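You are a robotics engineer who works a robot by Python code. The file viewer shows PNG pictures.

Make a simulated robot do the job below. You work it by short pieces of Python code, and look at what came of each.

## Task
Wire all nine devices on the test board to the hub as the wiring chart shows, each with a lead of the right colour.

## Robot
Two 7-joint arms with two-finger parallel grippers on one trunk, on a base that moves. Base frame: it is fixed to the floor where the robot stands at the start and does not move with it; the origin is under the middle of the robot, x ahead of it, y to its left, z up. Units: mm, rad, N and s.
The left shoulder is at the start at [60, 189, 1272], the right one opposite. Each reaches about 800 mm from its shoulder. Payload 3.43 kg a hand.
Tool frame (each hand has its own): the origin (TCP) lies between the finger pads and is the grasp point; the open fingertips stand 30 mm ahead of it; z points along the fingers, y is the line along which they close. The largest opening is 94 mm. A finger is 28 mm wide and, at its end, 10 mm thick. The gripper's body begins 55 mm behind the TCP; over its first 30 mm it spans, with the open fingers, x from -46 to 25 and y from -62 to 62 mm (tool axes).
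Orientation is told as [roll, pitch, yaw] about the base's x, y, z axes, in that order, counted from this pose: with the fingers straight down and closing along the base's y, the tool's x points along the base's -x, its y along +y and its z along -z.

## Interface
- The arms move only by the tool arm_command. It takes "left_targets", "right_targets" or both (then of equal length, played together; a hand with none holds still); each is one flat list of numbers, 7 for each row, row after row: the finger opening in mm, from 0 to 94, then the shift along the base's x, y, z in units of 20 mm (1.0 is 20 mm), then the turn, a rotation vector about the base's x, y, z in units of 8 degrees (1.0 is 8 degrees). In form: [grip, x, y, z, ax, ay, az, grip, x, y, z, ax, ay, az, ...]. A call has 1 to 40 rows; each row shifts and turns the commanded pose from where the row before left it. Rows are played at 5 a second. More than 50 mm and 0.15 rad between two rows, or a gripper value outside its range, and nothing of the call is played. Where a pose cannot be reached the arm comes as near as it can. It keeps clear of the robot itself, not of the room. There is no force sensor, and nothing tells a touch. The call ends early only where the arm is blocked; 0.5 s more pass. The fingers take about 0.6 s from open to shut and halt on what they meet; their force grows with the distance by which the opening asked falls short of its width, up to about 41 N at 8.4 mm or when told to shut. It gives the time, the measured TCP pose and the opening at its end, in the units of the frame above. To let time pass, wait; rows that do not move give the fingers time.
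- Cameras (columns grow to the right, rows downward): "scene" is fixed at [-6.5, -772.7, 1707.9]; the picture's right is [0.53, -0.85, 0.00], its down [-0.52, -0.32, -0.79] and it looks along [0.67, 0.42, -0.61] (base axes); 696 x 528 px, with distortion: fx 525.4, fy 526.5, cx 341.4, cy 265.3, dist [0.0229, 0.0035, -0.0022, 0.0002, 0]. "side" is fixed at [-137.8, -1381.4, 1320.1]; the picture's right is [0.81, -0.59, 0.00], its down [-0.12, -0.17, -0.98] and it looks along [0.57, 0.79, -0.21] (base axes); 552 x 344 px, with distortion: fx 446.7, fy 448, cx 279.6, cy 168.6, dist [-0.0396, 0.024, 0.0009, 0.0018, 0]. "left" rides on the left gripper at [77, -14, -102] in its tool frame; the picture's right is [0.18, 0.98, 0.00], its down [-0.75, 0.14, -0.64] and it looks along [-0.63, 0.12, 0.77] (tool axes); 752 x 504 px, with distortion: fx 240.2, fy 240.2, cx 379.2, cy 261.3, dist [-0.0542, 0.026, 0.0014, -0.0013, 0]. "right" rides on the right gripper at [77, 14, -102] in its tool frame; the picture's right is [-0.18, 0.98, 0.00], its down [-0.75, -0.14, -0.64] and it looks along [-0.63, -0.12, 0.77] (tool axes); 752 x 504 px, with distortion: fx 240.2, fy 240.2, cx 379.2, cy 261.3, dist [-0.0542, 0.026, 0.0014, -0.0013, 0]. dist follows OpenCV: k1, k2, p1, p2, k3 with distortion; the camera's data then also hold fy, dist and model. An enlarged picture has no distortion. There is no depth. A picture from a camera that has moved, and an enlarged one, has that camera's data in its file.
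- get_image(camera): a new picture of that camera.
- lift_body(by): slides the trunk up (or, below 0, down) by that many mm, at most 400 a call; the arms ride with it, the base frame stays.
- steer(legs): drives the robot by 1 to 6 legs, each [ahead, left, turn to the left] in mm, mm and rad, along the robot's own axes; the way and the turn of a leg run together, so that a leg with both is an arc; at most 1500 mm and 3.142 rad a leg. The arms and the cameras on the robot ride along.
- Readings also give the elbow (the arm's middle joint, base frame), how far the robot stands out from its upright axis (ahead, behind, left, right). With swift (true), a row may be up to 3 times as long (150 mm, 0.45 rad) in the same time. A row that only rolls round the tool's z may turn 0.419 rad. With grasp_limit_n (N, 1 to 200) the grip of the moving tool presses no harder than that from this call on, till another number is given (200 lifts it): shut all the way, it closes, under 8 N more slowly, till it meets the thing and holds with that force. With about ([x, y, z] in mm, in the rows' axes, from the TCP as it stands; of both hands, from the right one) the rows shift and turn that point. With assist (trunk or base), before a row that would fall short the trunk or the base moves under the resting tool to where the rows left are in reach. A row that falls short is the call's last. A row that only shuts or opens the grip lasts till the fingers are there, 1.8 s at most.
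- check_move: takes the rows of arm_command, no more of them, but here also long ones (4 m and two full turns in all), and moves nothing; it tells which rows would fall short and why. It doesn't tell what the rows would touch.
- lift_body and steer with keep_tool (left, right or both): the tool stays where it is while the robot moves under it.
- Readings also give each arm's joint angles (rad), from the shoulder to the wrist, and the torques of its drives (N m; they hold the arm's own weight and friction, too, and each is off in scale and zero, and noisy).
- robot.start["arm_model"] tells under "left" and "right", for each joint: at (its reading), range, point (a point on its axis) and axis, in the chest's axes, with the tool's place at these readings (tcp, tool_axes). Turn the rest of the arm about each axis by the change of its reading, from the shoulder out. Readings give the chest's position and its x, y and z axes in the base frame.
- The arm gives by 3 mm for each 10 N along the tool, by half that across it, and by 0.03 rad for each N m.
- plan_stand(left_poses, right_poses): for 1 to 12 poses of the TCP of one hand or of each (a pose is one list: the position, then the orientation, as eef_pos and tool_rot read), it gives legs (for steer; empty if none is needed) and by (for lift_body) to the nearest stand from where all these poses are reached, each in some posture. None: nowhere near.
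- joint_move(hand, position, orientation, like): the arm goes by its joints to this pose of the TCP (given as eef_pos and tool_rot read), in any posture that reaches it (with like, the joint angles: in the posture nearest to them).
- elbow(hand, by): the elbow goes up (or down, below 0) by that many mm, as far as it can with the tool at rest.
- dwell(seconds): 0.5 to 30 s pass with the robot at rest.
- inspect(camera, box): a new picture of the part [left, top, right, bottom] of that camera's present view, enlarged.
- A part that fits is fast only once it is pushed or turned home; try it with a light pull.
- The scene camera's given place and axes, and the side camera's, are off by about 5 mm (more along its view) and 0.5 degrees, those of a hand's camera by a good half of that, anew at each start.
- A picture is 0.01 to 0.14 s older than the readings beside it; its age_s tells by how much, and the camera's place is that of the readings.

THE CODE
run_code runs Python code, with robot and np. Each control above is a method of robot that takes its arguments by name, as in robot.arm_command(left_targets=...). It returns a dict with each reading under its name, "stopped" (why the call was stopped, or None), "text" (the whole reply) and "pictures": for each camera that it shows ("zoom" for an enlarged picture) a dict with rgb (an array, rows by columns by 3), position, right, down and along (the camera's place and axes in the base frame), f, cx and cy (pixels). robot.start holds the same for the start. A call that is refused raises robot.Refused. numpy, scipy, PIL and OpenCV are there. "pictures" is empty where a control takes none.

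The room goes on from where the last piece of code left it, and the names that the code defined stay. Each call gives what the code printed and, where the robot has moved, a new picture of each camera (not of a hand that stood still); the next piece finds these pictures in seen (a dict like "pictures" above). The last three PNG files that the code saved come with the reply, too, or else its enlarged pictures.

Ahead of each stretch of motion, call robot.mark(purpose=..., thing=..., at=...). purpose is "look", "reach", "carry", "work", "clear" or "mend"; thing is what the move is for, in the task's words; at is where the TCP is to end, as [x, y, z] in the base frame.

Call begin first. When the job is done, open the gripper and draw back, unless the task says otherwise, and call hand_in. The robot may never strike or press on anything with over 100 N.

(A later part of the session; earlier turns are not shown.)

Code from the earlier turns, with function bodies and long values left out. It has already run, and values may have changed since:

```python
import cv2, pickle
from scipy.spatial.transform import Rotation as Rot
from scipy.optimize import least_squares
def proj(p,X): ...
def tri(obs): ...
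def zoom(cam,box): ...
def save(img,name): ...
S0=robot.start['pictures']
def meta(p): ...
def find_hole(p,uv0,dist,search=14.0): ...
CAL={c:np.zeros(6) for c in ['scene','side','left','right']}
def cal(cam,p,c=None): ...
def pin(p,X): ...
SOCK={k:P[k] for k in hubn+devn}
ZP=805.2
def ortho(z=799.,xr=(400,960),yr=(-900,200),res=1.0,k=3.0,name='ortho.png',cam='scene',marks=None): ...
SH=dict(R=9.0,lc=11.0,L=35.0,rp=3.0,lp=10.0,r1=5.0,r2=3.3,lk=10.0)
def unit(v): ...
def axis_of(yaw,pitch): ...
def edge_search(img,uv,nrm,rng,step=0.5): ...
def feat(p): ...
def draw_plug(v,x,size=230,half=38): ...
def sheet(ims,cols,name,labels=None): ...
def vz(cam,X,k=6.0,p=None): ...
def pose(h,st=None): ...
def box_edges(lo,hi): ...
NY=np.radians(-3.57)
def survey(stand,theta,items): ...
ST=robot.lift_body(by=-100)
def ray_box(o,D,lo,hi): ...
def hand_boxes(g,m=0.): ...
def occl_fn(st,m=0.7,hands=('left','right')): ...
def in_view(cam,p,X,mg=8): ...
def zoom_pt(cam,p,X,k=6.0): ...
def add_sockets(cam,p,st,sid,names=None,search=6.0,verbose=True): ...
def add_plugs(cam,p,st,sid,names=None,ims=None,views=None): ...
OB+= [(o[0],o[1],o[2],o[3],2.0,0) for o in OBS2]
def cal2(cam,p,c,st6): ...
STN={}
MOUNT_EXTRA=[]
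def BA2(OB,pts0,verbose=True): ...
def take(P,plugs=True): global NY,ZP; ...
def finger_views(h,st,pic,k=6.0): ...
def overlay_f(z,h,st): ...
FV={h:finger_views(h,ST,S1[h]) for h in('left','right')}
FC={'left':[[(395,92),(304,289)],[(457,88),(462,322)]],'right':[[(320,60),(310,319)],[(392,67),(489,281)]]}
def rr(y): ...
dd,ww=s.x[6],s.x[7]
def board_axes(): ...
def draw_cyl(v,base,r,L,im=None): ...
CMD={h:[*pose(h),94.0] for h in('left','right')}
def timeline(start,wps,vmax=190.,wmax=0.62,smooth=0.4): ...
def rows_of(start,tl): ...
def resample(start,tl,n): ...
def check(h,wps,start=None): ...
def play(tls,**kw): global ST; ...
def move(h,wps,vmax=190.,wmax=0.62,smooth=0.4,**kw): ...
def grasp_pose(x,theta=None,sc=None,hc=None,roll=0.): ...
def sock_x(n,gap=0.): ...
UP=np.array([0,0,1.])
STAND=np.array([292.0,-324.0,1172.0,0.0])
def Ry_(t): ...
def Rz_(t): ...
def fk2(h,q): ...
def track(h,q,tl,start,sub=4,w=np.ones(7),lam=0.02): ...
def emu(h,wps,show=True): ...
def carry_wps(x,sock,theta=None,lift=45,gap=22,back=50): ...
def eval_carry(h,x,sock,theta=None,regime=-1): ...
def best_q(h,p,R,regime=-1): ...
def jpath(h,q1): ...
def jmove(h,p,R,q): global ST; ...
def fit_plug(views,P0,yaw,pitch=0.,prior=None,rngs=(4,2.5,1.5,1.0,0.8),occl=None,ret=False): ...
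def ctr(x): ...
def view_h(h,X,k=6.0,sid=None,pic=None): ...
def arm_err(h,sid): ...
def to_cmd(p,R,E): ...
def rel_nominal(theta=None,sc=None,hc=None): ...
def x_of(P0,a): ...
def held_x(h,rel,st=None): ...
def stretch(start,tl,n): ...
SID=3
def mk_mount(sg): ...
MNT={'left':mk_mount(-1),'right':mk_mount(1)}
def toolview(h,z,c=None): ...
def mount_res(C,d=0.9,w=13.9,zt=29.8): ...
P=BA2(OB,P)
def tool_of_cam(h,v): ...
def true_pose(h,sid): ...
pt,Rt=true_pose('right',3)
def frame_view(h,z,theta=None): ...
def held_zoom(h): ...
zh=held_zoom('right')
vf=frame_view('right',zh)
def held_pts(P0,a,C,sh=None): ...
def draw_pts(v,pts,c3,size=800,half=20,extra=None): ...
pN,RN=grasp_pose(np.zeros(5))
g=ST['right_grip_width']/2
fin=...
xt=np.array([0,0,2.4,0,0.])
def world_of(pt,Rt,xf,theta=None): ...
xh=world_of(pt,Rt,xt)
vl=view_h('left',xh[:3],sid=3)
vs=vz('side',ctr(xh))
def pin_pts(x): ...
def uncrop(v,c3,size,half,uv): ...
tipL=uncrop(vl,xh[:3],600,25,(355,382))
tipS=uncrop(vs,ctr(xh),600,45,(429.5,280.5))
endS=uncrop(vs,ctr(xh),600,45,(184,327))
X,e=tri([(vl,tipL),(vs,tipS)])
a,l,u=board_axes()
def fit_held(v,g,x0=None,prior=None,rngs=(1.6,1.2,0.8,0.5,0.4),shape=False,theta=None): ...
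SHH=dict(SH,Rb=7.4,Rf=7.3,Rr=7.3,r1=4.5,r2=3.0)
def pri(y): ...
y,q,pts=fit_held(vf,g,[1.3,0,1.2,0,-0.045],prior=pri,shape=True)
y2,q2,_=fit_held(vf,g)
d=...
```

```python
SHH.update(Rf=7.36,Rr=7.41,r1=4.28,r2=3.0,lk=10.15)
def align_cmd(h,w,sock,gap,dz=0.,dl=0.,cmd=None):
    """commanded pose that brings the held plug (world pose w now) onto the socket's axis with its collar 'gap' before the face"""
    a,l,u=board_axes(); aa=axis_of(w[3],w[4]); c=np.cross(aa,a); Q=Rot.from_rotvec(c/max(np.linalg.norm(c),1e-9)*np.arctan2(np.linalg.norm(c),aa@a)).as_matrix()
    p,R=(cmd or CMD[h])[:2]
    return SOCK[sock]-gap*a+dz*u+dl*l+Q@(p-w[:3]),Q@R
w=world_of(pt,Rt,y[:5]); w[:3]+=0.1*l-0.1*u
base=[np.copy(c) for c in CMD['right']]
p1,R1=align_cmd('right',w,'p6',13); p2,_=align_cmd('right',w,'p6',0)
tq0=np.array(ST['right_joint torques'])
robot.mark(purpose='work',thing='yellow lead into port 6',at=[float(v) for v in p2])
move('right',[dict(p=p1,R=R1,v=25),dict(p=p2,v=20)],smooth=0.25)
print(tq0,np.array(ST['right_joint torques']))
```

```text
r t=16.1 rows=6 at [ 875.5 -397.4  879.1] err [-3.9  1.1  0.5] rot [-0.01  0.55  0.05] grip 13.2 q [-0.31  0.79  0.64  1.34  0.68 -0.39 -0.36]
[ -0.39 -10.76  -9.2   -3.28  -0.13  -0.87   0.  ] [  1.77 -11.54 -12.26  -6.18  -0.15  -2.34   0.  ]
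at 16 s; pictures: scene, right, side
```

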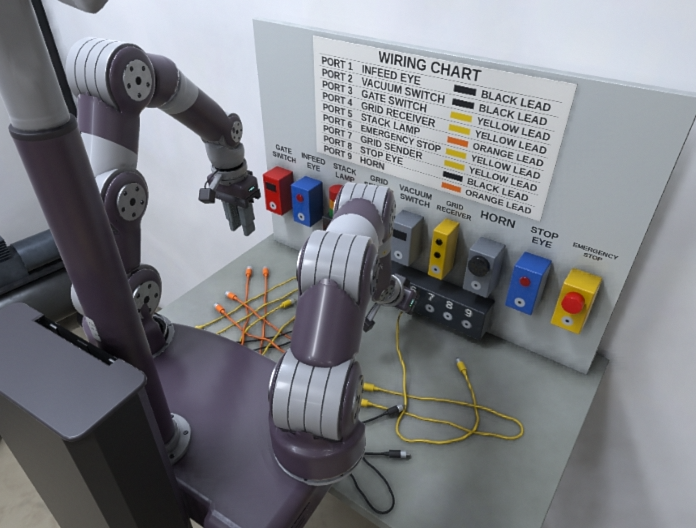

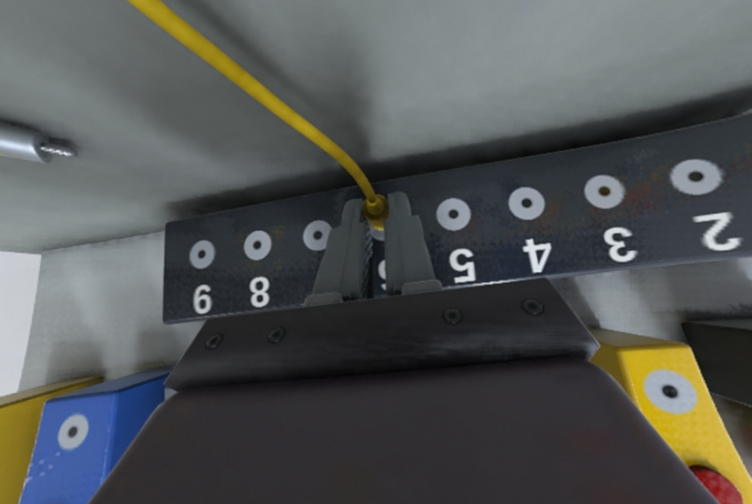

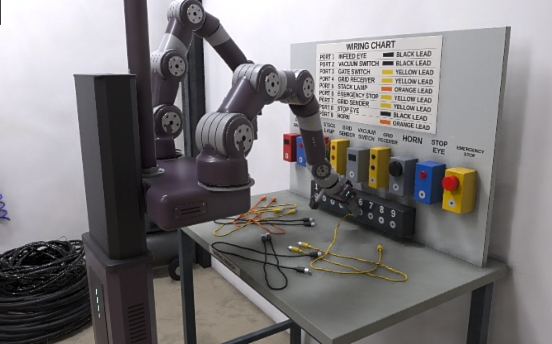

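```python
def locate(h,names=None,search=3.5,pic=None,quiet=False):
    """true camera pose from the free socket holes; returns station offset"""
    pic=pic or seen[h]; oc=occl_fn(ST,2.0); O=[]
    for k in (names or [k for k in SOCK if k not in USED]):
        X=SOCK[k]
        if not in_view(h,pic,X,12): continue
        q=cal(h,pic); ring=np.array([X+5*np.array([0,np.cos(t),np.sin(t)]) for t in np.arange(0,6.28,0.785)])
        if oc(q,ring).any(): continue
        dep=(X-q['position'])@q['along']; kk=float(np.clip(dep*3.5/240,2,6))
        z=zoom_pt(h,pic,X,kk); z.update({k_:pic[k_] for k_ in('position','right','down','along')}); q=cal(h,z); u0=pin(q,X)[0]
        if not(15<u0[0]<z['rgb'].shape[1]-15 and 15<u0[1]<z['rgb'].shape[0]-15): continue
        r=find_hole(z,u0,dep,search)
        if r is None or not 3.5<r[1]<10: continue
        O.append((k,meta(z),r[0],max(0.5,0.1*z['f']/dep)))
    def res(s6): return np.concatenate([(pin(cal2(h,m,CAL[h],s6),SOCK[k])[0]-uv)/sg for k,m,uv,sg in O]+[s6/np.array([.9,.9,.9,.0015,.0015,.0015])])
    s=least_squares(res,np.zeros(6),x_scale=[1,1,1,.001,.001,.001],loss='soft_l1',f_scale=2.0)
    if not quiet: print(h,'holes',[o[0] for o in O],'max res',np.round(np.abs(s.fun[:-6]).max(),1) if O else None,'off',s.x[:3])
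    return s.x,O
USED=set()
def tool_true(h,s6,pic=None): return tool_of_cam(h,cal2(h,meta(pic or seen[h]),CAL[h],s6))
def report(h,sock,w):
    a,l,u=board_axes(); aa=axis_of(w[3],w[4]); d=w[:3]-SOCK[sock]; t=d+8*aa
    print('collar gap %.2f  pin lat %.2f up %.2f  yaw %.1f pitch %.1f'%(-d@a,t@l,t@u,np.degrees(w[3]-NY),np.degrees(w[4])))
s6,O=locate('right'); pt2,Rt2=tool_true('right',s6)
d=pt2-CMD['right'][0]; print('true-cmd',d@a,d@l,d@u,np.degrees(Rot.from_matrix(Rt2@CMD['right'][1].T).as_rotvec()))
vf=frame_view('right',held_zoom('right')); y3,q,pts=fit_held(vf,g,y[:5],prior=lambda v:[(v[0]-2.43)/0.3,v[4]/0.06]); print(y3[:3],np.degrees(y3[3:]),q)
w2=world_of(pt2,Rt2,y3); report('right','p6',w2)
vl=view_h('left',w2[:3]); vs=vz('side',ctr(w2))
sheet([draw_pts(vf,pts,np.array([-20,0,2.]),500,20),draw_pts(vl,pin_pts(w2),w2[:3],500,35),draw_pts(vs,pin_pts(w2),ctr(w2),500,45)],3,'h2.png')
```

```text
right holes ['p2', 'p3', 'p4', 'p5', 'p8', 'p9', 'stopeye'] max res 0.8 off [ 0.31 -0.89  0.67]
true-cmd -4.159944273645436 0.6547672152390991 -1.1415977643030146 [-0.    0.38  0.06]
[ 2.43 -0.05  0.76] [ 0.12 -2.34] [(11, 11), (9, 9), (16, 16), (15, 14), (11, 11)]
collar gap 4.42  pin lat -0.08 up 0.23  yaw -0.1 pitch -0.8
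at 16 s; pictures: h2.png
```

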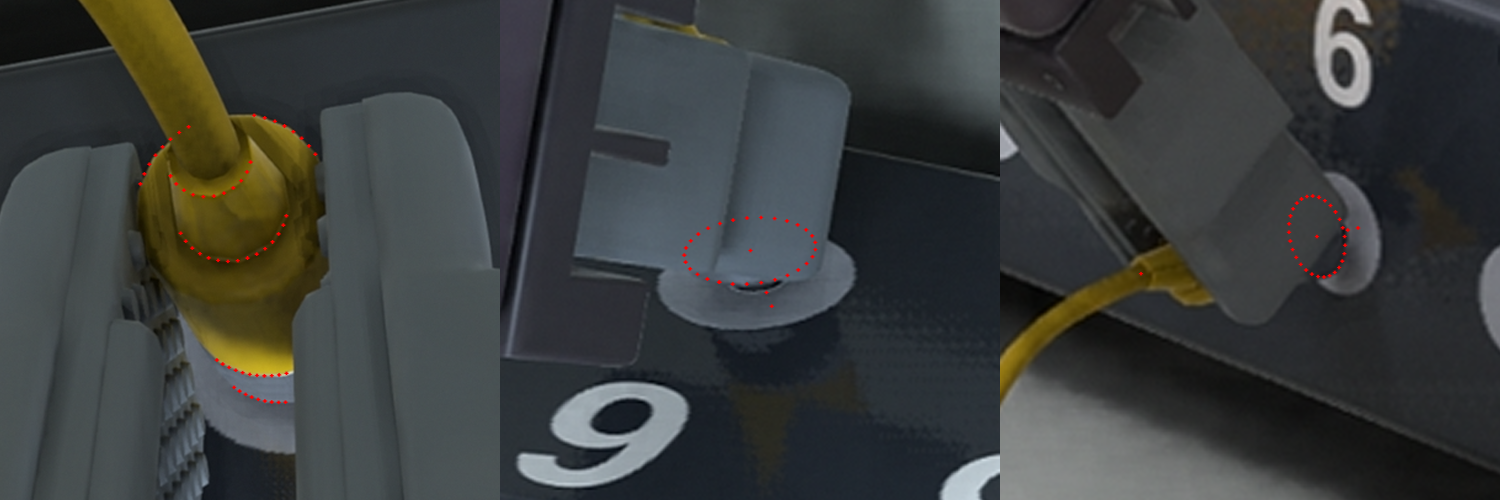

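```python
def force(h,tq_ref,tq=None):
    q=np.array(ST[h+'_joint angles']); p,R,pts,ax=fk2(h,q); X=p+R@np.array([4,0,24.])
    J=np.cross(ax,(X-pts)/1000); dt=np.array(ST[h+'_joint torques'] if tq is None else tq)-tq_ref
    W=1/np.array([1,1,1,.6,.15,.15,.1]); F=np.linalg.lstsq(J*W[:,None],dt*W,rcond=None)[0]; a,l,u=board_axes()
    return np.round([F@a,F@l,F@u],1)
def state(h,sock,y0,tq_ref,name='h2.png',others=True,theta=None):
    a,l,u=board_axes(); s6,O=locate(h); pt2,Rt2=tool_true(h,s6)
    d=pt2-CMD[h][0]; print('true-cmd a,l,u',np.round([d@a,d@l,d@u],2),np.degrees(Rot.from_matrix(Rt2@CMD[h][1].T).as_rotvec()),'F',force(h,tq_ref),ST[h+'_joint torques'])
    vf=frame_view(h,held_zoom(h),theta); y3,q,pts=fit_held(vf,ST[h+'_grip_width']/2,y0[:5],prior=lambda v:[(v[0]-y0[0])/0.3,v[4]/0.06],theta=theta); print('in hand',y3[:3],np.degrees(y3[3:]),q)
    w2=world_of(pt2,Rt2,y3,theta); report(h,sock,w2); ims=[draw_pts(vf,pts,np.array([-20,0,2.]),500,20)]
    if others:
        o='left' if h=='right' else 'right'
        pic=robot.get_image(camera=o)['pictures'][o]
        if in_view(o,pic,w2[:3]): ims.append(draw_pts(view_h(o,w2[:3],pic=pic),pin_pts(w2),w2[:3],500,35))
        ims.append(draw_pts(vz('side',ctr(w2)),pin_pts(w2),ctr(w2),500,45))
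    sheet(ims,len(ims),name); return w2,y3
print(force('right',tq0))
move('right',[dict(p=p2+6*a,v=15)],smooth=0.2)
```

```text
[10.9 -1.8 -3.4]
r t=17.0 rows=3 at [ 879.7 -398.8  877.9] err [-5.7  0.1 -0.7] rot [-0.06  0.55  0.19] grip 13.1 q [-0.3   0.81  0.62  1.32  0.69 -0.38 -0.37]
at 17 s; pictures: scene, right, side
```

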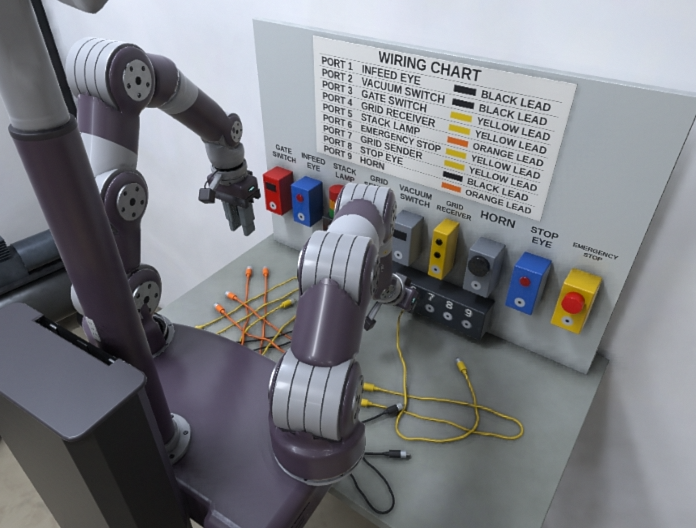

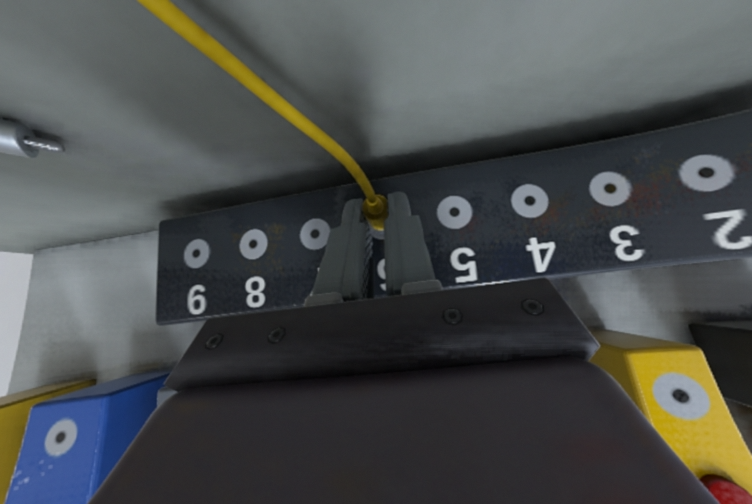

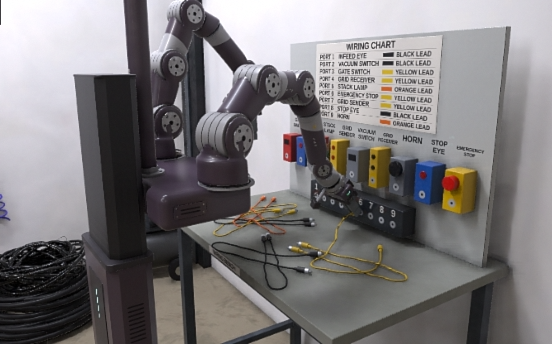

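```python
w2,y3=state('right','p6',y,tq0)
```

```text
right holes ['p2', 'p3', 'p4', 'p5', 'p8', 'p9', 'stopeye'] max res 0.2 off [-0.55  0.23  0.44]
true-cmd a,l,u [-5.49  0.74 -1.17] [0.01 0.56 0.09] F [13.8 -2.3 -3.9] [2.65, -12.09, -13.18, -7.13, -0.16, -2.76, -0.01]
in hand [ 2.46 -0.09  0.79] [ 0.09 -2.18] [(11, 11), (9, 9), (16, 16), (15, 15), (11, 10)]
collar gap -0.20  pin lat -0.00 up 0.12  yaw -0.1 pitch -0.8
at 17 s; pictures: h2.png
```

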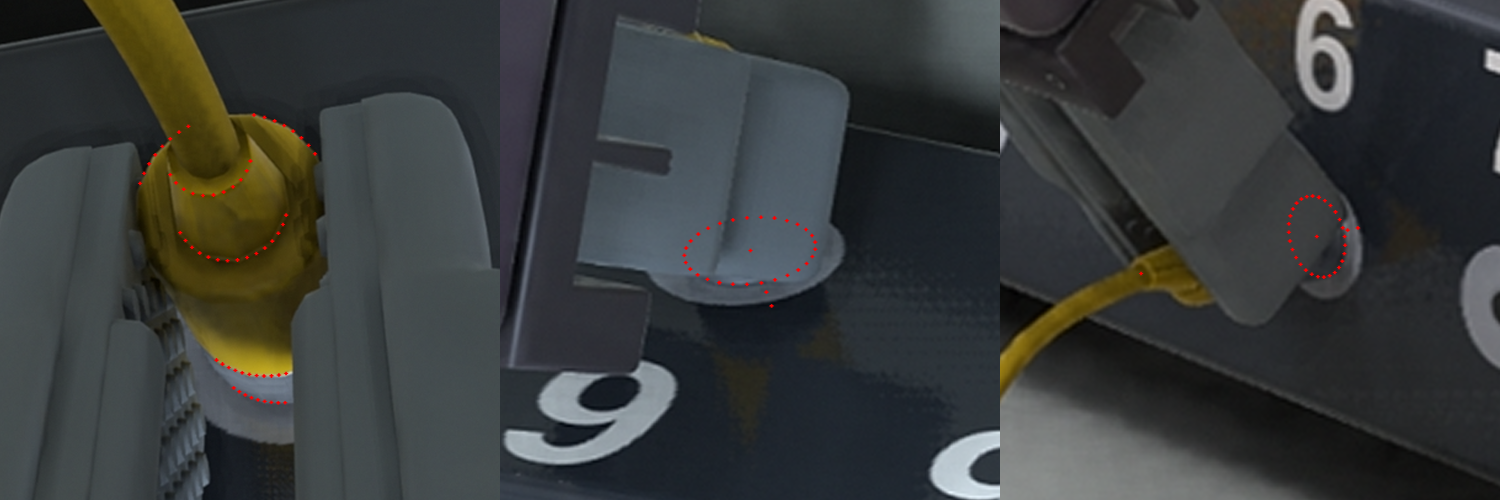

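```python
move('right',[dict(p=p2+8.5*a,v=15)],smooth=0.2)
seen['right']=robot.get_image(camera='right')['pictures']['right']
w2,y3=state('right','p6',y,tq0)
```

```text
r t=18.0 rows=2 at [ 879.9 -398.9  877.7] err [-8.   0.2 -0.9] rot [0.13 0.77 0.34] grip 13.1 q [-0.3   0.81  0.62  1.32  0.69 -0.37 -0.38]
right holes ['p2', 'p3', 'p4', 'p5', 'p8', 'p9', 'stopeye'] max res 0.3 off [ 0.07 -0.38  0.55]
true-cmd a,l,u [-7.79  0.64 -1.47] [0.03 0.75 0.23] F [18.7 -5.4 -3.9] [4.72, -13.21, -14.11, -8.51, -0.06, -3.88, 0.02]
in hand [ 2.44 -0.1   1.14] [ 0.04 -1.12] [(11, 11), (9, 9), (16, 16), (15, 15), (11, 10)]
collar gap -0.29  pin lat -0.02 up 0.17  yaw -0.0 pitch 0.0
at 18 s; pictures: scene, side, h2.png
```

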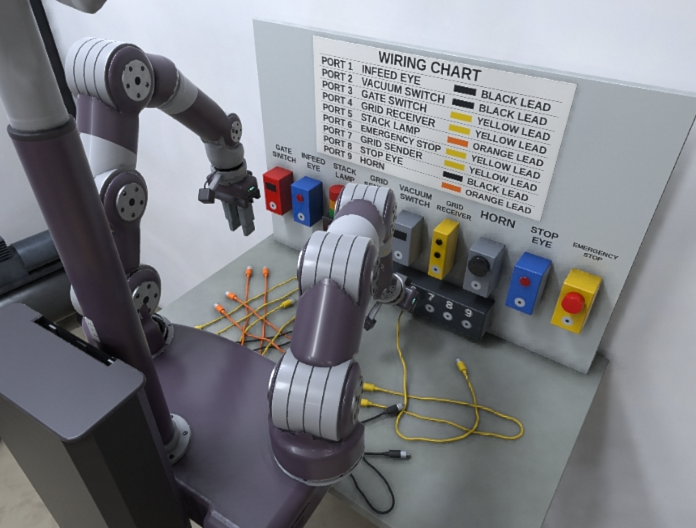

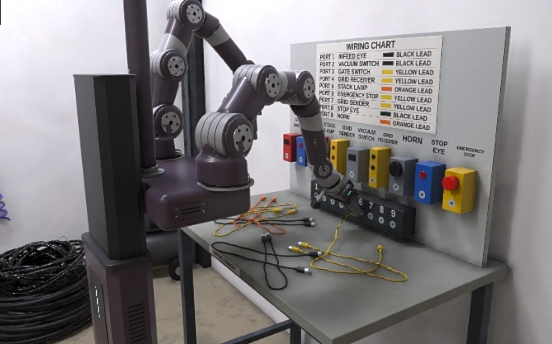

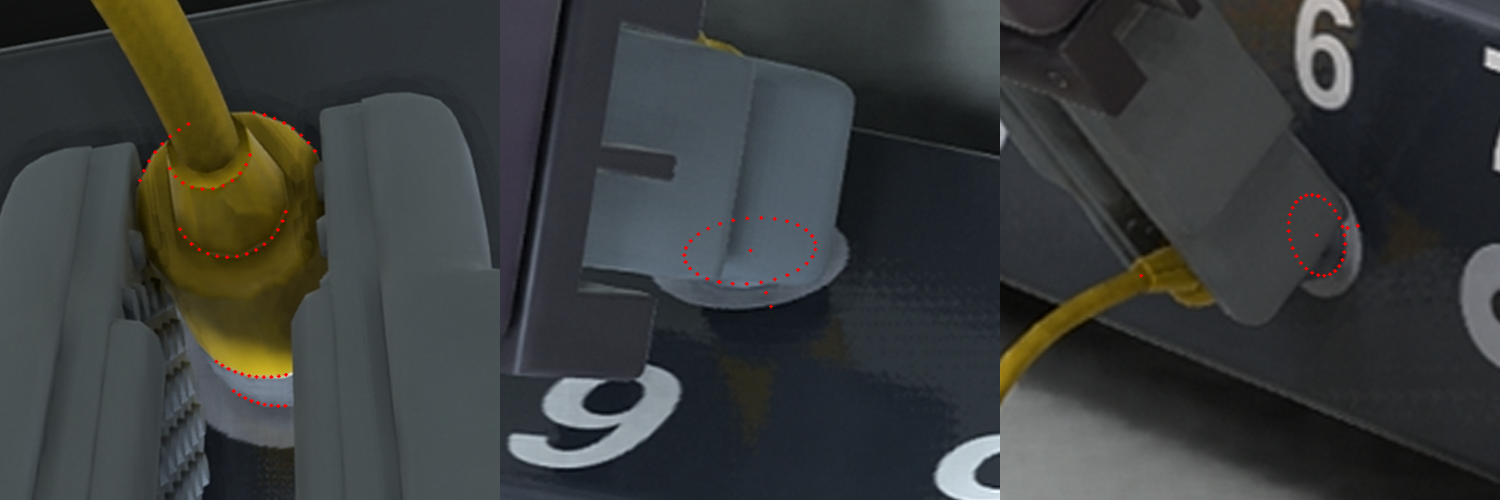

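```python
move('right',[dict(p=p2-1.5*a,v=30)],smooth=0.2)
seen['right']=robot.get_image(camera='right')['pictures']['right']
w2,y3=state('right','p6',y,tq0,others=False)
o=ortho(z=802,xr=(420,920),yr=(-850,-200),res=0.7)
```

```text
r t=19.0 rows=3 at [ 879.1 -398.1  878.4] err [ 1.2  0.4 -0.2] rot [ 0.08 -0.03  0.11] grip 13.1 q [-0.31  0.8   0.64  1.33  0.68 -0.4  -0.35]
right holes ['p2', 'p3', 'p4', 'p5', 'p8', 'p9', 'stopeye'] max res 0.2 off [ 0.99  0.1  -0.18]
true-cmd a,l,u [ 1.82  0.89 -1.96] [-0.02 -0.   -0.08] F [-0.7  0.2 -0.9] [-0.47, -10.31, -8.68, -3.09, -0.05, -0.57, -0.01]
in hand [ 2.47 -0.12  1.11] [ 0.01 -1.18] [(11, 11), (9, 9), (16, 15), (15, 14), (11, 11)]
collar gap -0.25  pin lat -0.03 up 0.24  yaw -0.4 pitch 0.7
at 19 s; pictures: scene, side, h2.png, ortho.png
```

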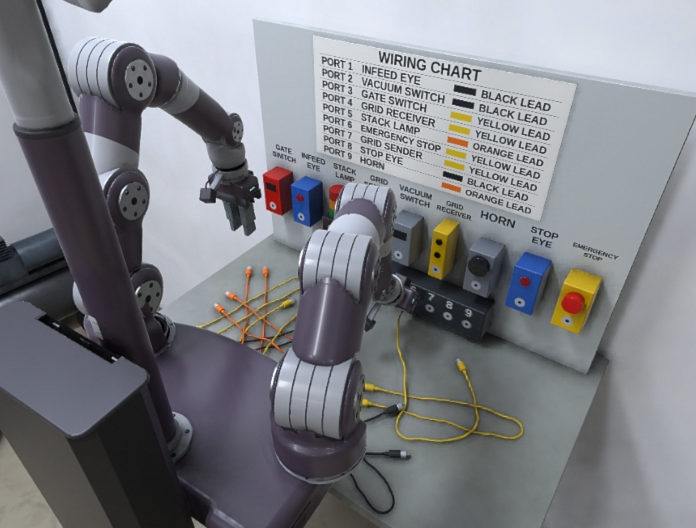

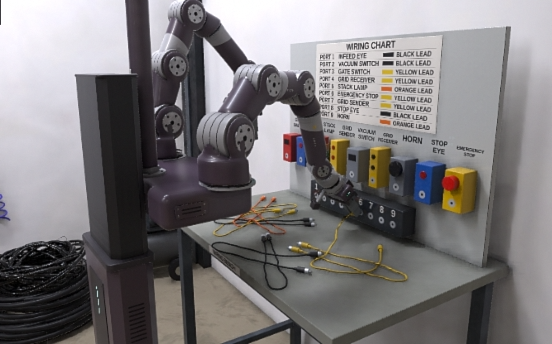

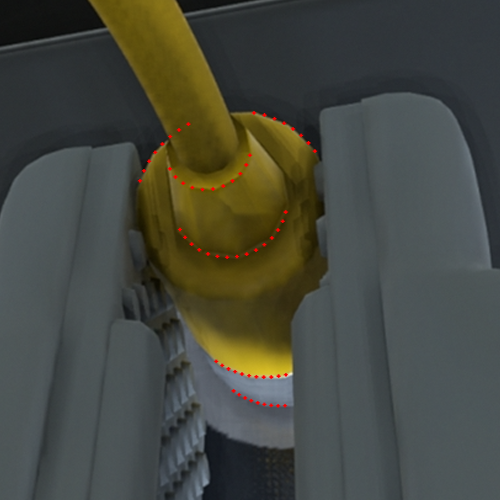

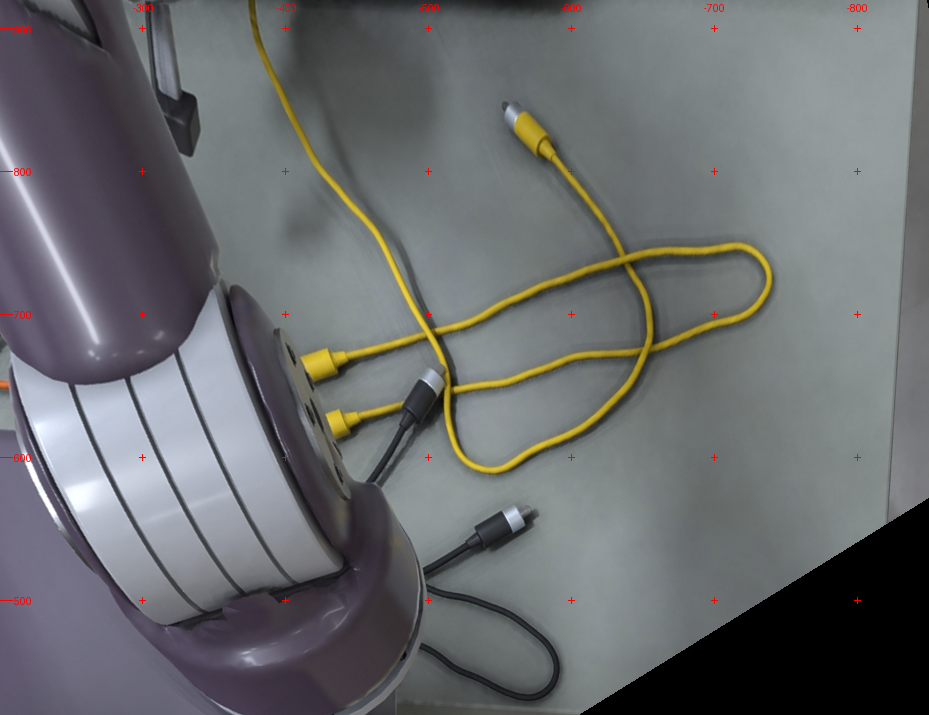

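```python
USED.add('p6')
def seg_dist(o,D,a_,b_):
    ts=np.linspace(0,0.985,60); X=o+ts[None,:,None]*D[:,None,:]; ab=b_-a_
    t=np.clip(((X-a_)@ab)/(ab@ab),0,1); return np.linalg.norm(X-(a_+t[...,None]*ab),axis=2).min(1)
def robot_occl(v,pts,own=None):
    pts=np.atleast_2d(pts); o=v['position']; D=pts-o; out=occl_fn(ST,0.8)(v,pts)
    for h in('left','right'):
        if h==own: continue
        p,R,J,_=fk2(h,ST[h+'_joint angles']); caps=[(J[0]-[0,0,130],J[0],72),(J[0],J[2],62),(J[2],J[3],60),(J[3],J[4],50),(J[4],p-100*R[:,2],42),(p+R@np.array([30,0,-130]),p+R@np.array([80,0,-106]),16)]
        for a_,b_,r in caps: out|=seg_dist(o,D,a_,b_)<r
    out|=ray_box(o,D,STAND[:3]+[-130,-260,-200],STAND[:3]+[130,260,-100])
    return out
def fresh():
    for c in('left','right'): seen[c]=robot.get_image(camera=c)['pictures'][c]
def views_of(x,cams=('scene','side','left','right'),S6={}):
    V=[]
    a_=axis_of(x[3],x[4]); pts=np.array([x[:3],ctr(x),x[:3]-32*a_])
    for c in cams:
        pic=seen[c] if c in('left','right') else S0[c]
        if not all(in_view(c,pic,X,6) for X in pts): continue
        q=cal(c,pic)
        if robot_occl(q,pts,own=c).sum()>1: continue
        dep=(ctr(x)-q['position'])@q['along']; kk=float(np.clip(dep*6/pic['f'],2,6))
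        z=zoom_pt(c,pic,ctr(x),kk); z.update({k_:pic[k_] for k_ in('position','right','down','along')})
        v=cal2(c,z,CAL[c],S6.get(c)); v['cam']=c; V.append(v)
    return V
def find_plug(xg,cams=('scene','side','left','right'),S6={},flat=True,rngs=(6,4,3,2,1.3,0.9),name='fit.png',zs=0.5):
    x=np.array(xg,float); V=views_of(x,cams,S6)
    pr=(lambda y:np.array([(ctr(y)[2]-ZP)/zs,y[4]/0.03])) if flat else (lambda y:np.array([(ctr(y)[2]-ctr(x)[2])/8,(y[4]-x[4])/0.2]))
    y,q=fit_plug(V,x[:3],x[3],x[4],prior=pr,rngs=rngs,occl=lambda v,p:robot_occl(v,p,own=v['cam']),ret=True)
    print('plug front',y[:3],'centre',ctr(y),'yaw/pitch',np.degrees(y[3:]),q,[v['cam'] for v in V])
    sheet([draw_plug(v,y,340,36) for v in V],len(V),name,[v['cam'] for v in V]); return y
def guess(x,y,yaw,z=None,pitch=0): return np.array([x,y,ZP if z is None else z,np.radians(yaw),np.radians(pitch)])
fresh()
xb=find_plug(guess(840,-562,38),cams=('scene','side'))
pg,Rg=grasp_pose(np.r_[xb[:4],0])
pc,Rc,_=CMD['right']
W=[dict(p=pc+1.5*a-35*Rc[:,2],R=Rc),dict(p=pg+50*UP,R=Rg),dict(p=pg,R=Rg)]+carry_wps(xb,'estop')
print(check('right',W)); emu('right',W)
```

```text
plug front [ 837.52 -559.62  805.25] centre [ 825.74 -570.44  805.5 ] yaw/pitch [42.58 -0.91] (105, 0.93) ['scene', 'side']
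every row is in reach
    [-0.32  0.67  0.67  1.44  0.67 -0.42 -0.33  0.12  0.  ] phi 160
    [ 0.41  0.83  0.5   1.49 -1.56 -0.63  0.51  0.    0.  ] phi 162
    [ 0.41  0.97  0.53  1.37 -1.5  -0.63  0.43  0.    0.  ] phi 164
    [ 0.41  0.84  0.5   1.48 -1.57 -0.61  0.52  0.    0.  ] phi 162
    [ 0.62  0.45  0.44  1.74 -1.28 -0.36  0.81  0.    0.  ] phi 151
    [ 0.55  0.64  0.32  1.61 -1.37 -0.32  0.97  0.11  0.  ] phi 147
    [ 0.53  0.74  0.21  1.57 -1.51 -0.29  1.14  0.    0.  ] phi 144
at 19 s; pictures: scene, side, fit.png
```

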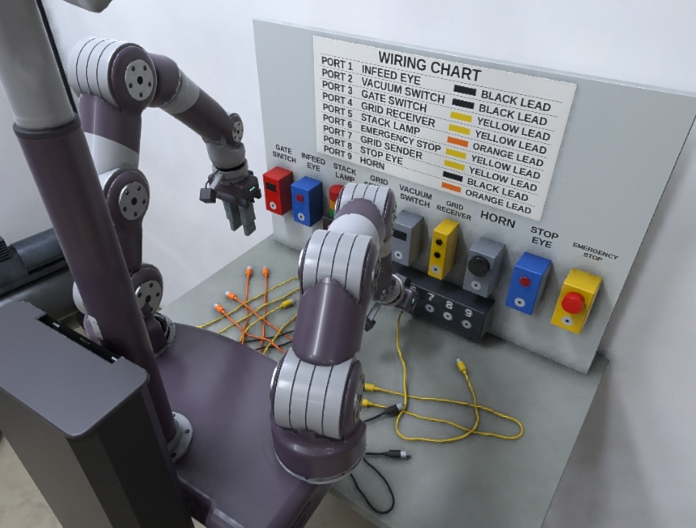

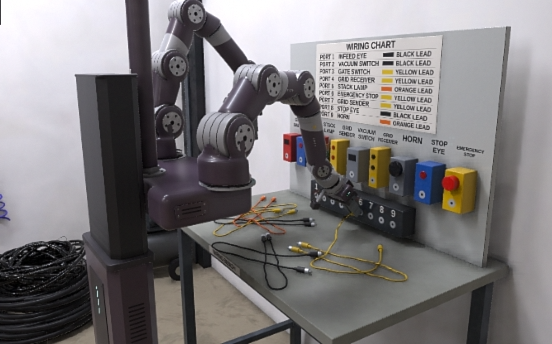

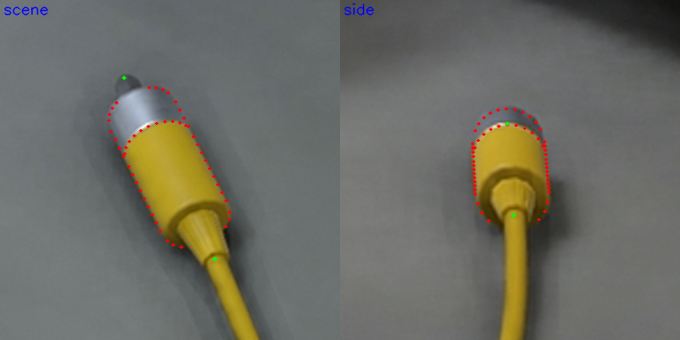

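```python
def release(h,thing,slack=1.5,g=27,back=38,up=0):
    pc,Rc,_=CMD[h]; a,l,u=board_axes(); p0=pc+slack*a; p1=p0-back*Rc[:,2]+up*UP
    robot.mark(purpose='clear',thing=thing,at=[float(v) for v in p1])
    tl=[(p0,Rc,float(g)),(p0,Rc,float(g))]+timeline([p0,Rc,g],[dict(p=p1,v=110)],smooth=0.25)
    return play({h:tl})
release('right','yellow lead at port 6')
robot.mark(purpose='reach',thing='yellow lead, second plug',at=[float(v) for v in pg])
move('right',[dict(p=pg+45*UP,R=Rg,g=27)])
```

```text
r t=20.4 rows=5 at [ 854.7 -395.6  906.5] err [ 0.6  1.3 -0.4] rot [ 0.08 -0.03  0.11] grip 27.2 q [-0.33  0.66  0.68  1.46  0.68 -0.42 -0.33]
r t=23.3 rows=9 at [ 813.7 -581.2  875.7] err [ 1.3  1.5 -0.3] rot [ 0.21 -0.03 -0.19] grip 27.2 q [ 0.41  0.83  0.52  1.48 -1.54 -0.63  0.5 ]
at 23 s; pictures: scene, right, side
```

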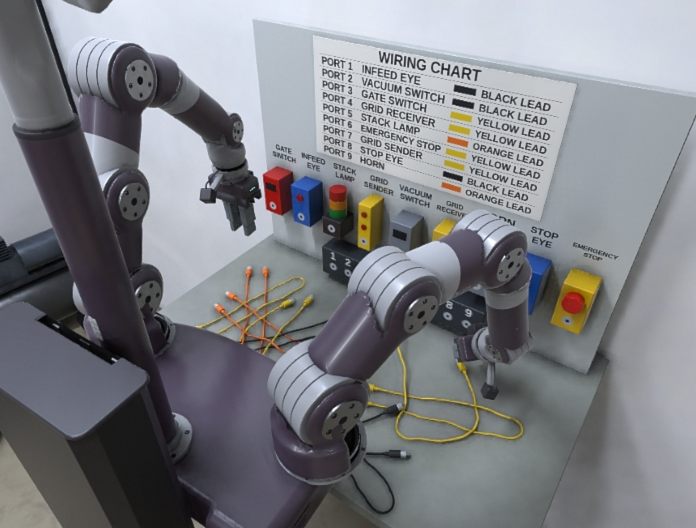

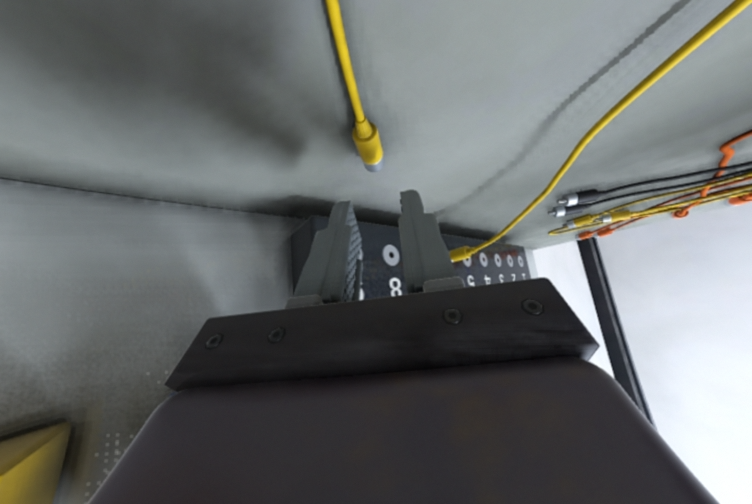

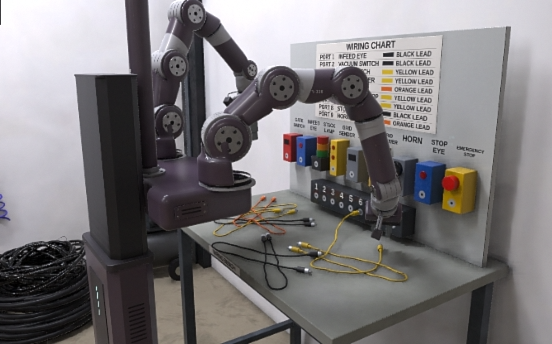

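```python
def pre_measure(h,xg,cams=None,flat=True,rngs=(3,2,1.3,0.9),log=True,names=None):
    global SID
    s6,O=locate(h,names); pt,Rt=tool_true(h,s6); E=(pt-CMD[h][0],Rt@CMD[h][1].T)
    print('true-cmd',E[0],np.degrees(Rot.from_matrix(E[1]).as_rotvec()),'read-cmd',pose(h)[0]-CMD[h][0])
    if log and len(O)>=2:
        SID+=1; STN[(h,SID)]=s6
        for k,m,uv,sg in O: OB.append((h,m,k,uv,sg*1.2,SID))
    x=find_plug(xg,cams=cams or (h,'scene','side'),S6={h:s6},flat=flat,rngs=rngs)
    return x,E,s6
xb2,E,s6=pre_measure('right',xb)
xb3=find_plug(xb,cams=('right',),S6={'right':s6},rngs=(3,2,1.3,0.9),name='fit2.png')
```

```text
right holes ['p3', 'p4', 'p5', 'p8'] max res 6.7 off [-0.08  0.49  0.29]
true-cmd [ 1.61  1.54 -1.99] [ 0.23  0.1  -0.21] read-cmd [ 1.26  1.47 -0.33]
plug front [ 837.85 -559.13  805.51] centre [ 826.27 -570.16  805.48] yaw/pitch [43.61  0.1 ] (139, 0.88) ['right', 'scene', 'side']
plug front [ 838.14 -558.88  805.37] centre [ 826.57 -569.94  805.35] yaw/pitch [43.72  0.08] (54, 0.85) ['right']
at 23 s; pictures: fit.png, fit2.png
```

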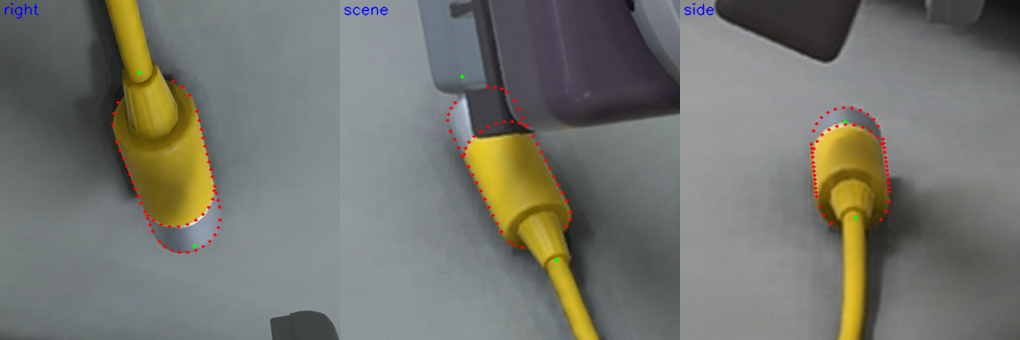

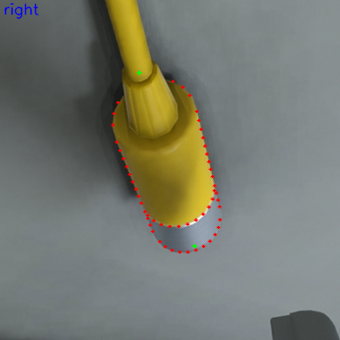

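```python
OB[:]=[o for o in OB if not(o[5]==SID and o[2]=='p5')]
_locate=locate
def locate(h,names=None,search=3.5,pic=None,quiet=False):
    s6,O=_locate(h,names,search,pic,True)
    while True:
        def res(s6): return np.concatenate([(pin(cal2(h,m,CAL[h],s6),SOCK[k])[0]-uv)/sg for k,m,uv,sg in O]+[s6/np.array([.9,.9,.9,.0015,.0015,.0015])])
        s=least_squares(res,np.zeros(6),x_scale=[1,1,1,.001,.001,.001],loss='soft_l1',f_scale=1.5)
        e=np.linalg.norm(s.fun[:-6].reshape(-1,2),axis=1)
        if len(O) and e.max()>3: O.pop(int(e.argmax())); continue
        break
    if not quiet: print(h,'holes',[o[0] for o in O],'max res',np.round(e.max(),1) if O else None,'off',s.x[:3])
    return s.x,O
def descend(h,x,E,g=27,theta=None,sc=None,hc=None,roll=0.,via=14):
    pg,Rg=to_cmd(*grasp_pose(x,theta,sc,hc,roll),E)
    tl=timeline(CMD[h],[dict(p=pg+via*UP,R=Rg,g=g,v=90),dict(p=pg,g=g,v=55)],smooth=0.25)+[(pg,Rg,0.)]
    return play({h:tl})
ERR={'right':np.array([0.3,0.7,-1.9]),'left':np.array([0,0,0.])}
def pre_insert(h,sock,gap=20,theta=None,sc=None,hc=None):
    p,R=grasp_pose(sock_x(sock,gap),theta,sc,hc); return p-ERR[h],R
xg=np.r_[xb3[:4],0]; xg[2]=(ctr(xb3)[2]+ctr(xb2)[2])/2
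descend('right',xg,E)
pg,Rg,_=CMD['right']; pi_,Ri=pre_insert('right','estop')
W=[dict(p=pg+35*UP,R=Rg,g=0,v=120),dict(p=pi_-40*a,R=Ri),dict(p=pi_,R=Ri,v=90)]
if 12<ST['right_grip_width']<14.5:
    robot.mark(purpose='carry',thing='yellow lead to the emergency stop',at=[float(v) for v in pi_+20*a])
    move('right',W,vmax=160)
```

```text
r t=25.1 rows=6 at [ 811.1 -583.9  832.4] err [-0.8  0.1 -0.8] rot [0.14 0.19 0.08] grip 13.2 q [ 0.42  0.96  0.53  1.38 -1.52 -0.64  0.43]
r t=28.2 rows=13 at [ 842.8 -740.8 1000.8] err [1.3 0.7 1. ] rot [ 0.13 -0.06  0.3 ] grip 13.2 q [ 0.55  0.64  0.29  1.63 -1.39 -0.32  0.99]
at 28 s; pictures: scene, right, side
```

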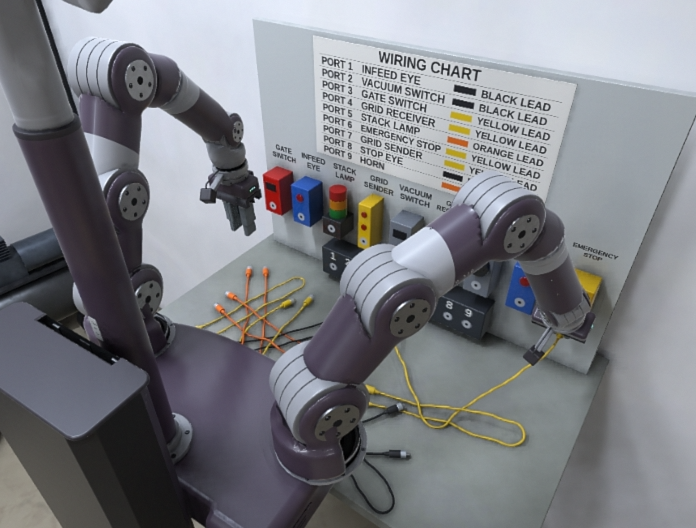

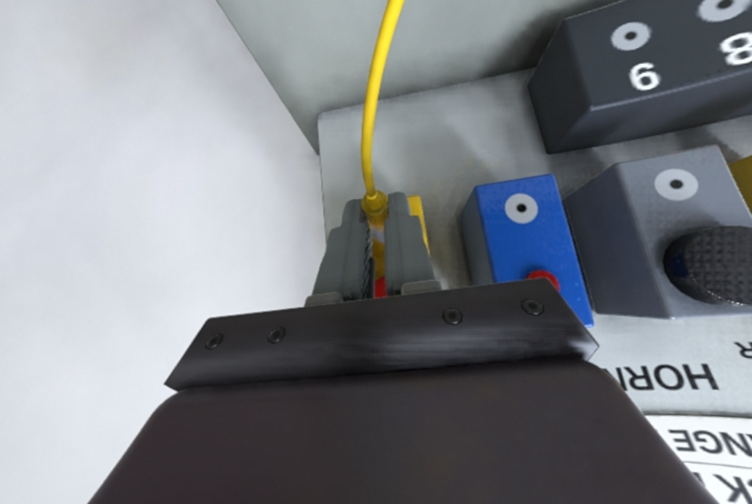

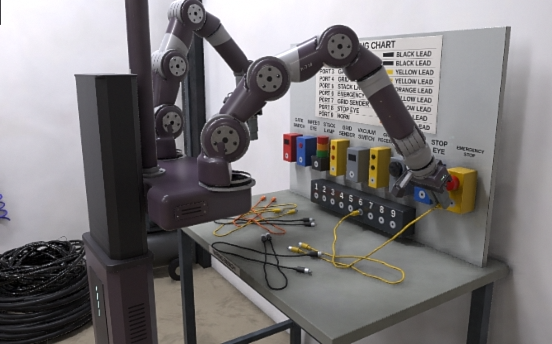

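```python
def ring_pts(k,r,deg):
    a,l,u=board_axes(); t=np.radians(deg)
    return SOCK[k]+r*(np.outer(np.cos(t),u)+np.outer(np.sin(t),l)),(-np.outer(np.sin(t),u)+np.outer(np.cos(t),l))
def ring_meas(v,k,r,deg,rg=1.5):
    pts,tan=ring_pts(k,r,deg); sc_=v['f']/((SOCK[k]-v['position'])@v['along'])
    uv=pin(v,pts); t=pin(v,pts+0.05*tan)-uv; t/=np.linalg.norm(t,axis=1)[:,None]; nr=np.c_[-t[:,1],t[:,0]]
    o,g=edge_search(feat(v),uv,nr,rg*sc_)
    rad=(pts-SOCK[k])/r; k_=((pin(v,pts+0.1*rad)-uv)*nr).sum(1)/0.1
    return o/k_,g,uv+nr*o[:,None],nr,sc_
def hview(h,X,s6,k=6.0):
    pic=seen[h]; z=zoom_pt(h,pic,X,k); z.update({k_:pic[k_] for k_ in('position','right','down','along')}); return cal2(h,z,CAL[h],s6)
s6,O=locate('right')
for k in('stopeye','horn'):
    v=hview('right',SOCK[k],s6); d,g_,_,_,_=ring_meas(v,k,11.0,np.arange(0,360,20)); print(k,np.round(d,2),np.median(d))
tq0=np.array(ST['right_joint torques'])
w,y=state('right','estop',np.array([0,0,0.5,0,0]),tq0)
v=hview('right',SOCK['estop'],s6); save(draw_pts(v,ring_pts('estop',11,np.arange(0,360,8))[0],SOCK['estop'],600,25),'ring.png')
```

```text
right holes ['p8', 'p9', 'horn', 'stopeye'] max res 0.4 off [ 0.23 -1.05  0.28]
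stopeye [ 0.49  0.34  0.16  0.05 -0.13 -0.15 -0.18 -0.19 -0.16 -0.07  0.08  0.14  0.2   0.32  0.38  0.46  0.5   0.53] 0.1492955892120338
horn [ 0.44  0.28  0.06 -0.07 -0.26 -0.3  -0.31 -0.3  -0.22 -0.09  0.08  0.17  0.26  0.4   0.46  0.49  0.54  0.51] 0.1250278505276786
right holes ['p8', 'p9', 'horn', 'stopeye'] max res 0.4 off [ 0.23 -1.06  0.28]
true-cmd a,l,u [ 0.97  0.11 -1.19] [ 0.16 -0.03  0.11] F [0. 0. 0.] [-0.46, -10.07, -9.98, -4.52, 0.1, -0.32, -0.01]
in hand [0.31 0.05 0.14] [0.14 0.04] [(12, 8), (10, 10), (16, 12), (15, 11), (11, 11)]
collar gap 18.97  pin lat -0.39 up 0.87  yaw 0.2 pitch 0.1
at 28 s; pictures: h2.png, ring.png
```

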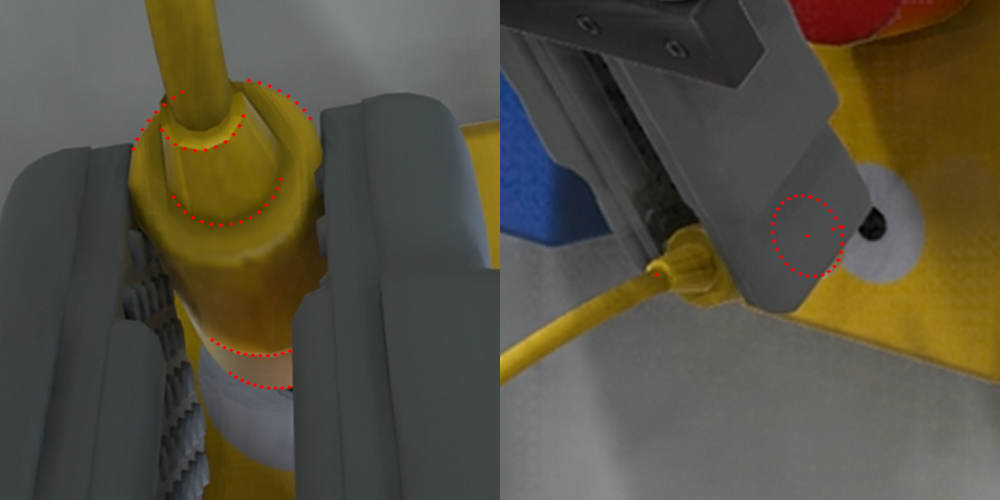

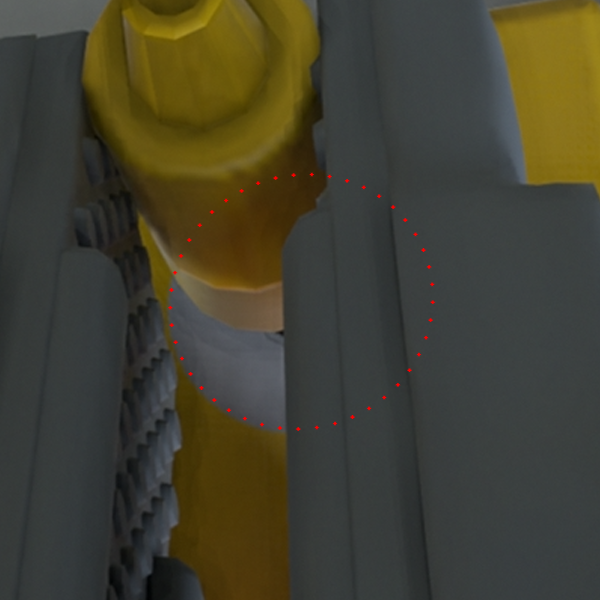

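```python
def insert(h,w,sock,thing,over=8.5,pull=1.8):
    p1,R1=align_cmd(h,w,sock,13); p2,_=align_cmd(h,w,sock,0); a,l,u=board_axes()
    robot.mark(purpose='work',thing=thing,at=[float(v) for v in p2])
    tl=timeline(CMD[h],[dict(p=p1,R=R1,v=28,w=0.3),dict(p=p2+over*a,v=24),dict(t=0.3),dict(p=p2-pull*a,v=35)],smooth=0.2)
    ok=play({h:tl}); fresh(); return ok
insert('right',w,'estop','yellow lead into the emergency stop')
w2,y3=state('right','estop',y,tq0)
```

```text
r t=30.5 rows=10 at [ 860.5 -741.7  998.4] err [ 1.8  0.3 -0.6] rot [ 0.12 -0.12  0.03] grip 13.2 q [ 0.53  0.71  0.23  1.6  -1.45 -0.3   1.08]
right holes ['horn', 'stopeye'] max res 0.1 off [ 0.73 -0.72 -0.04]
true-cmd a,l,u [ 2.1   0.43 -1.45] [ 0.16 -0.16 -0.1 ] F [-2.9  0.2  1.2] [0.46, -10.37, -9.09, -3.84, 0.07, -0.22, -0.05]
in hand [0.49 0.03 0.51] [0.03 1.46] [(12, 11), (10, 10), (16, 14), (15, 11), (11, 9)]
collar gap 0.42  pin lat 0.13 up 0.41  yaw -0.3 pitch 1.5
at 31 s; pictures: scene, right, side, h2.png
```

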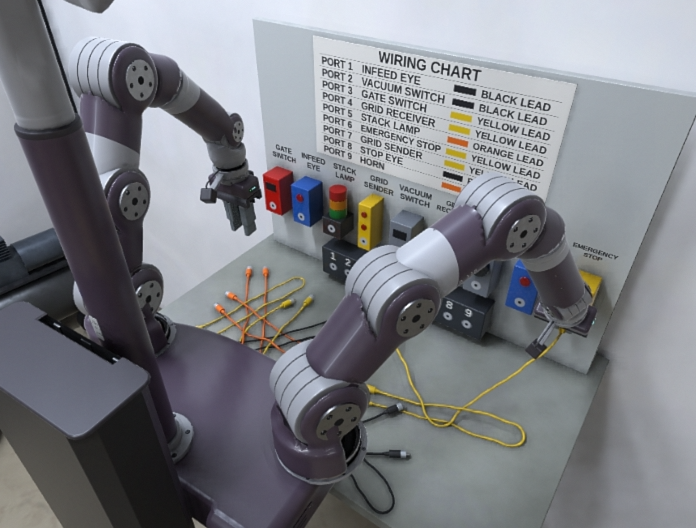

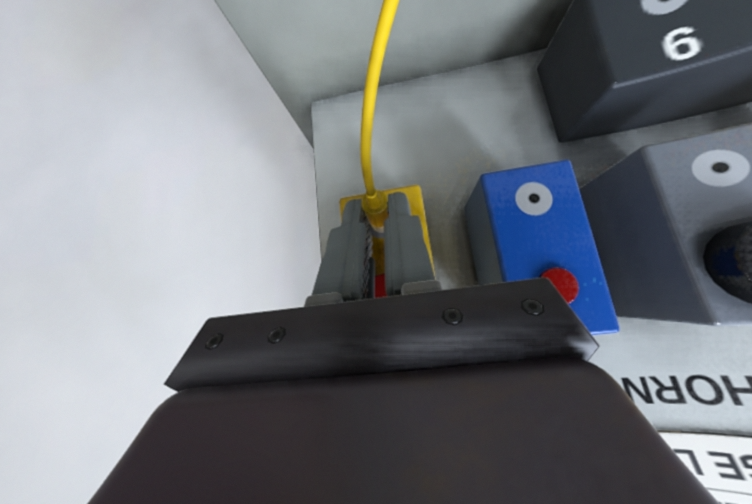

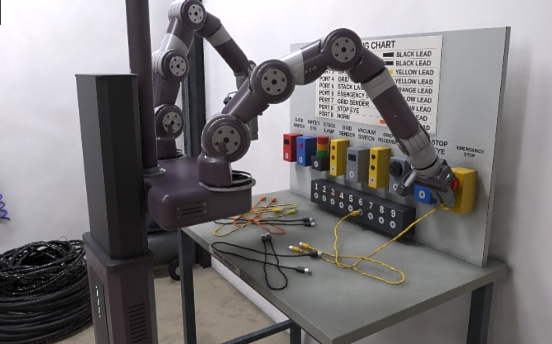

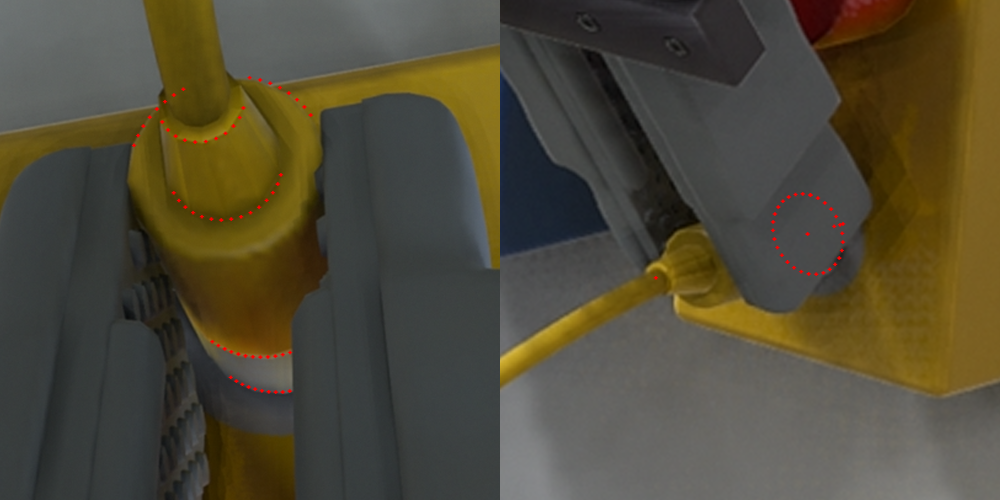

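```python
USED.add('estop')
a1=zoom('scene',[350,340,540,484]); a2=zoom('side',[205,215,415,320]); a3=zoom('left',[0,0,260,174])
```

```text
at 31 s; pictures: 316_zoom.png, 317_zoom.png, 318_zoom.png
```

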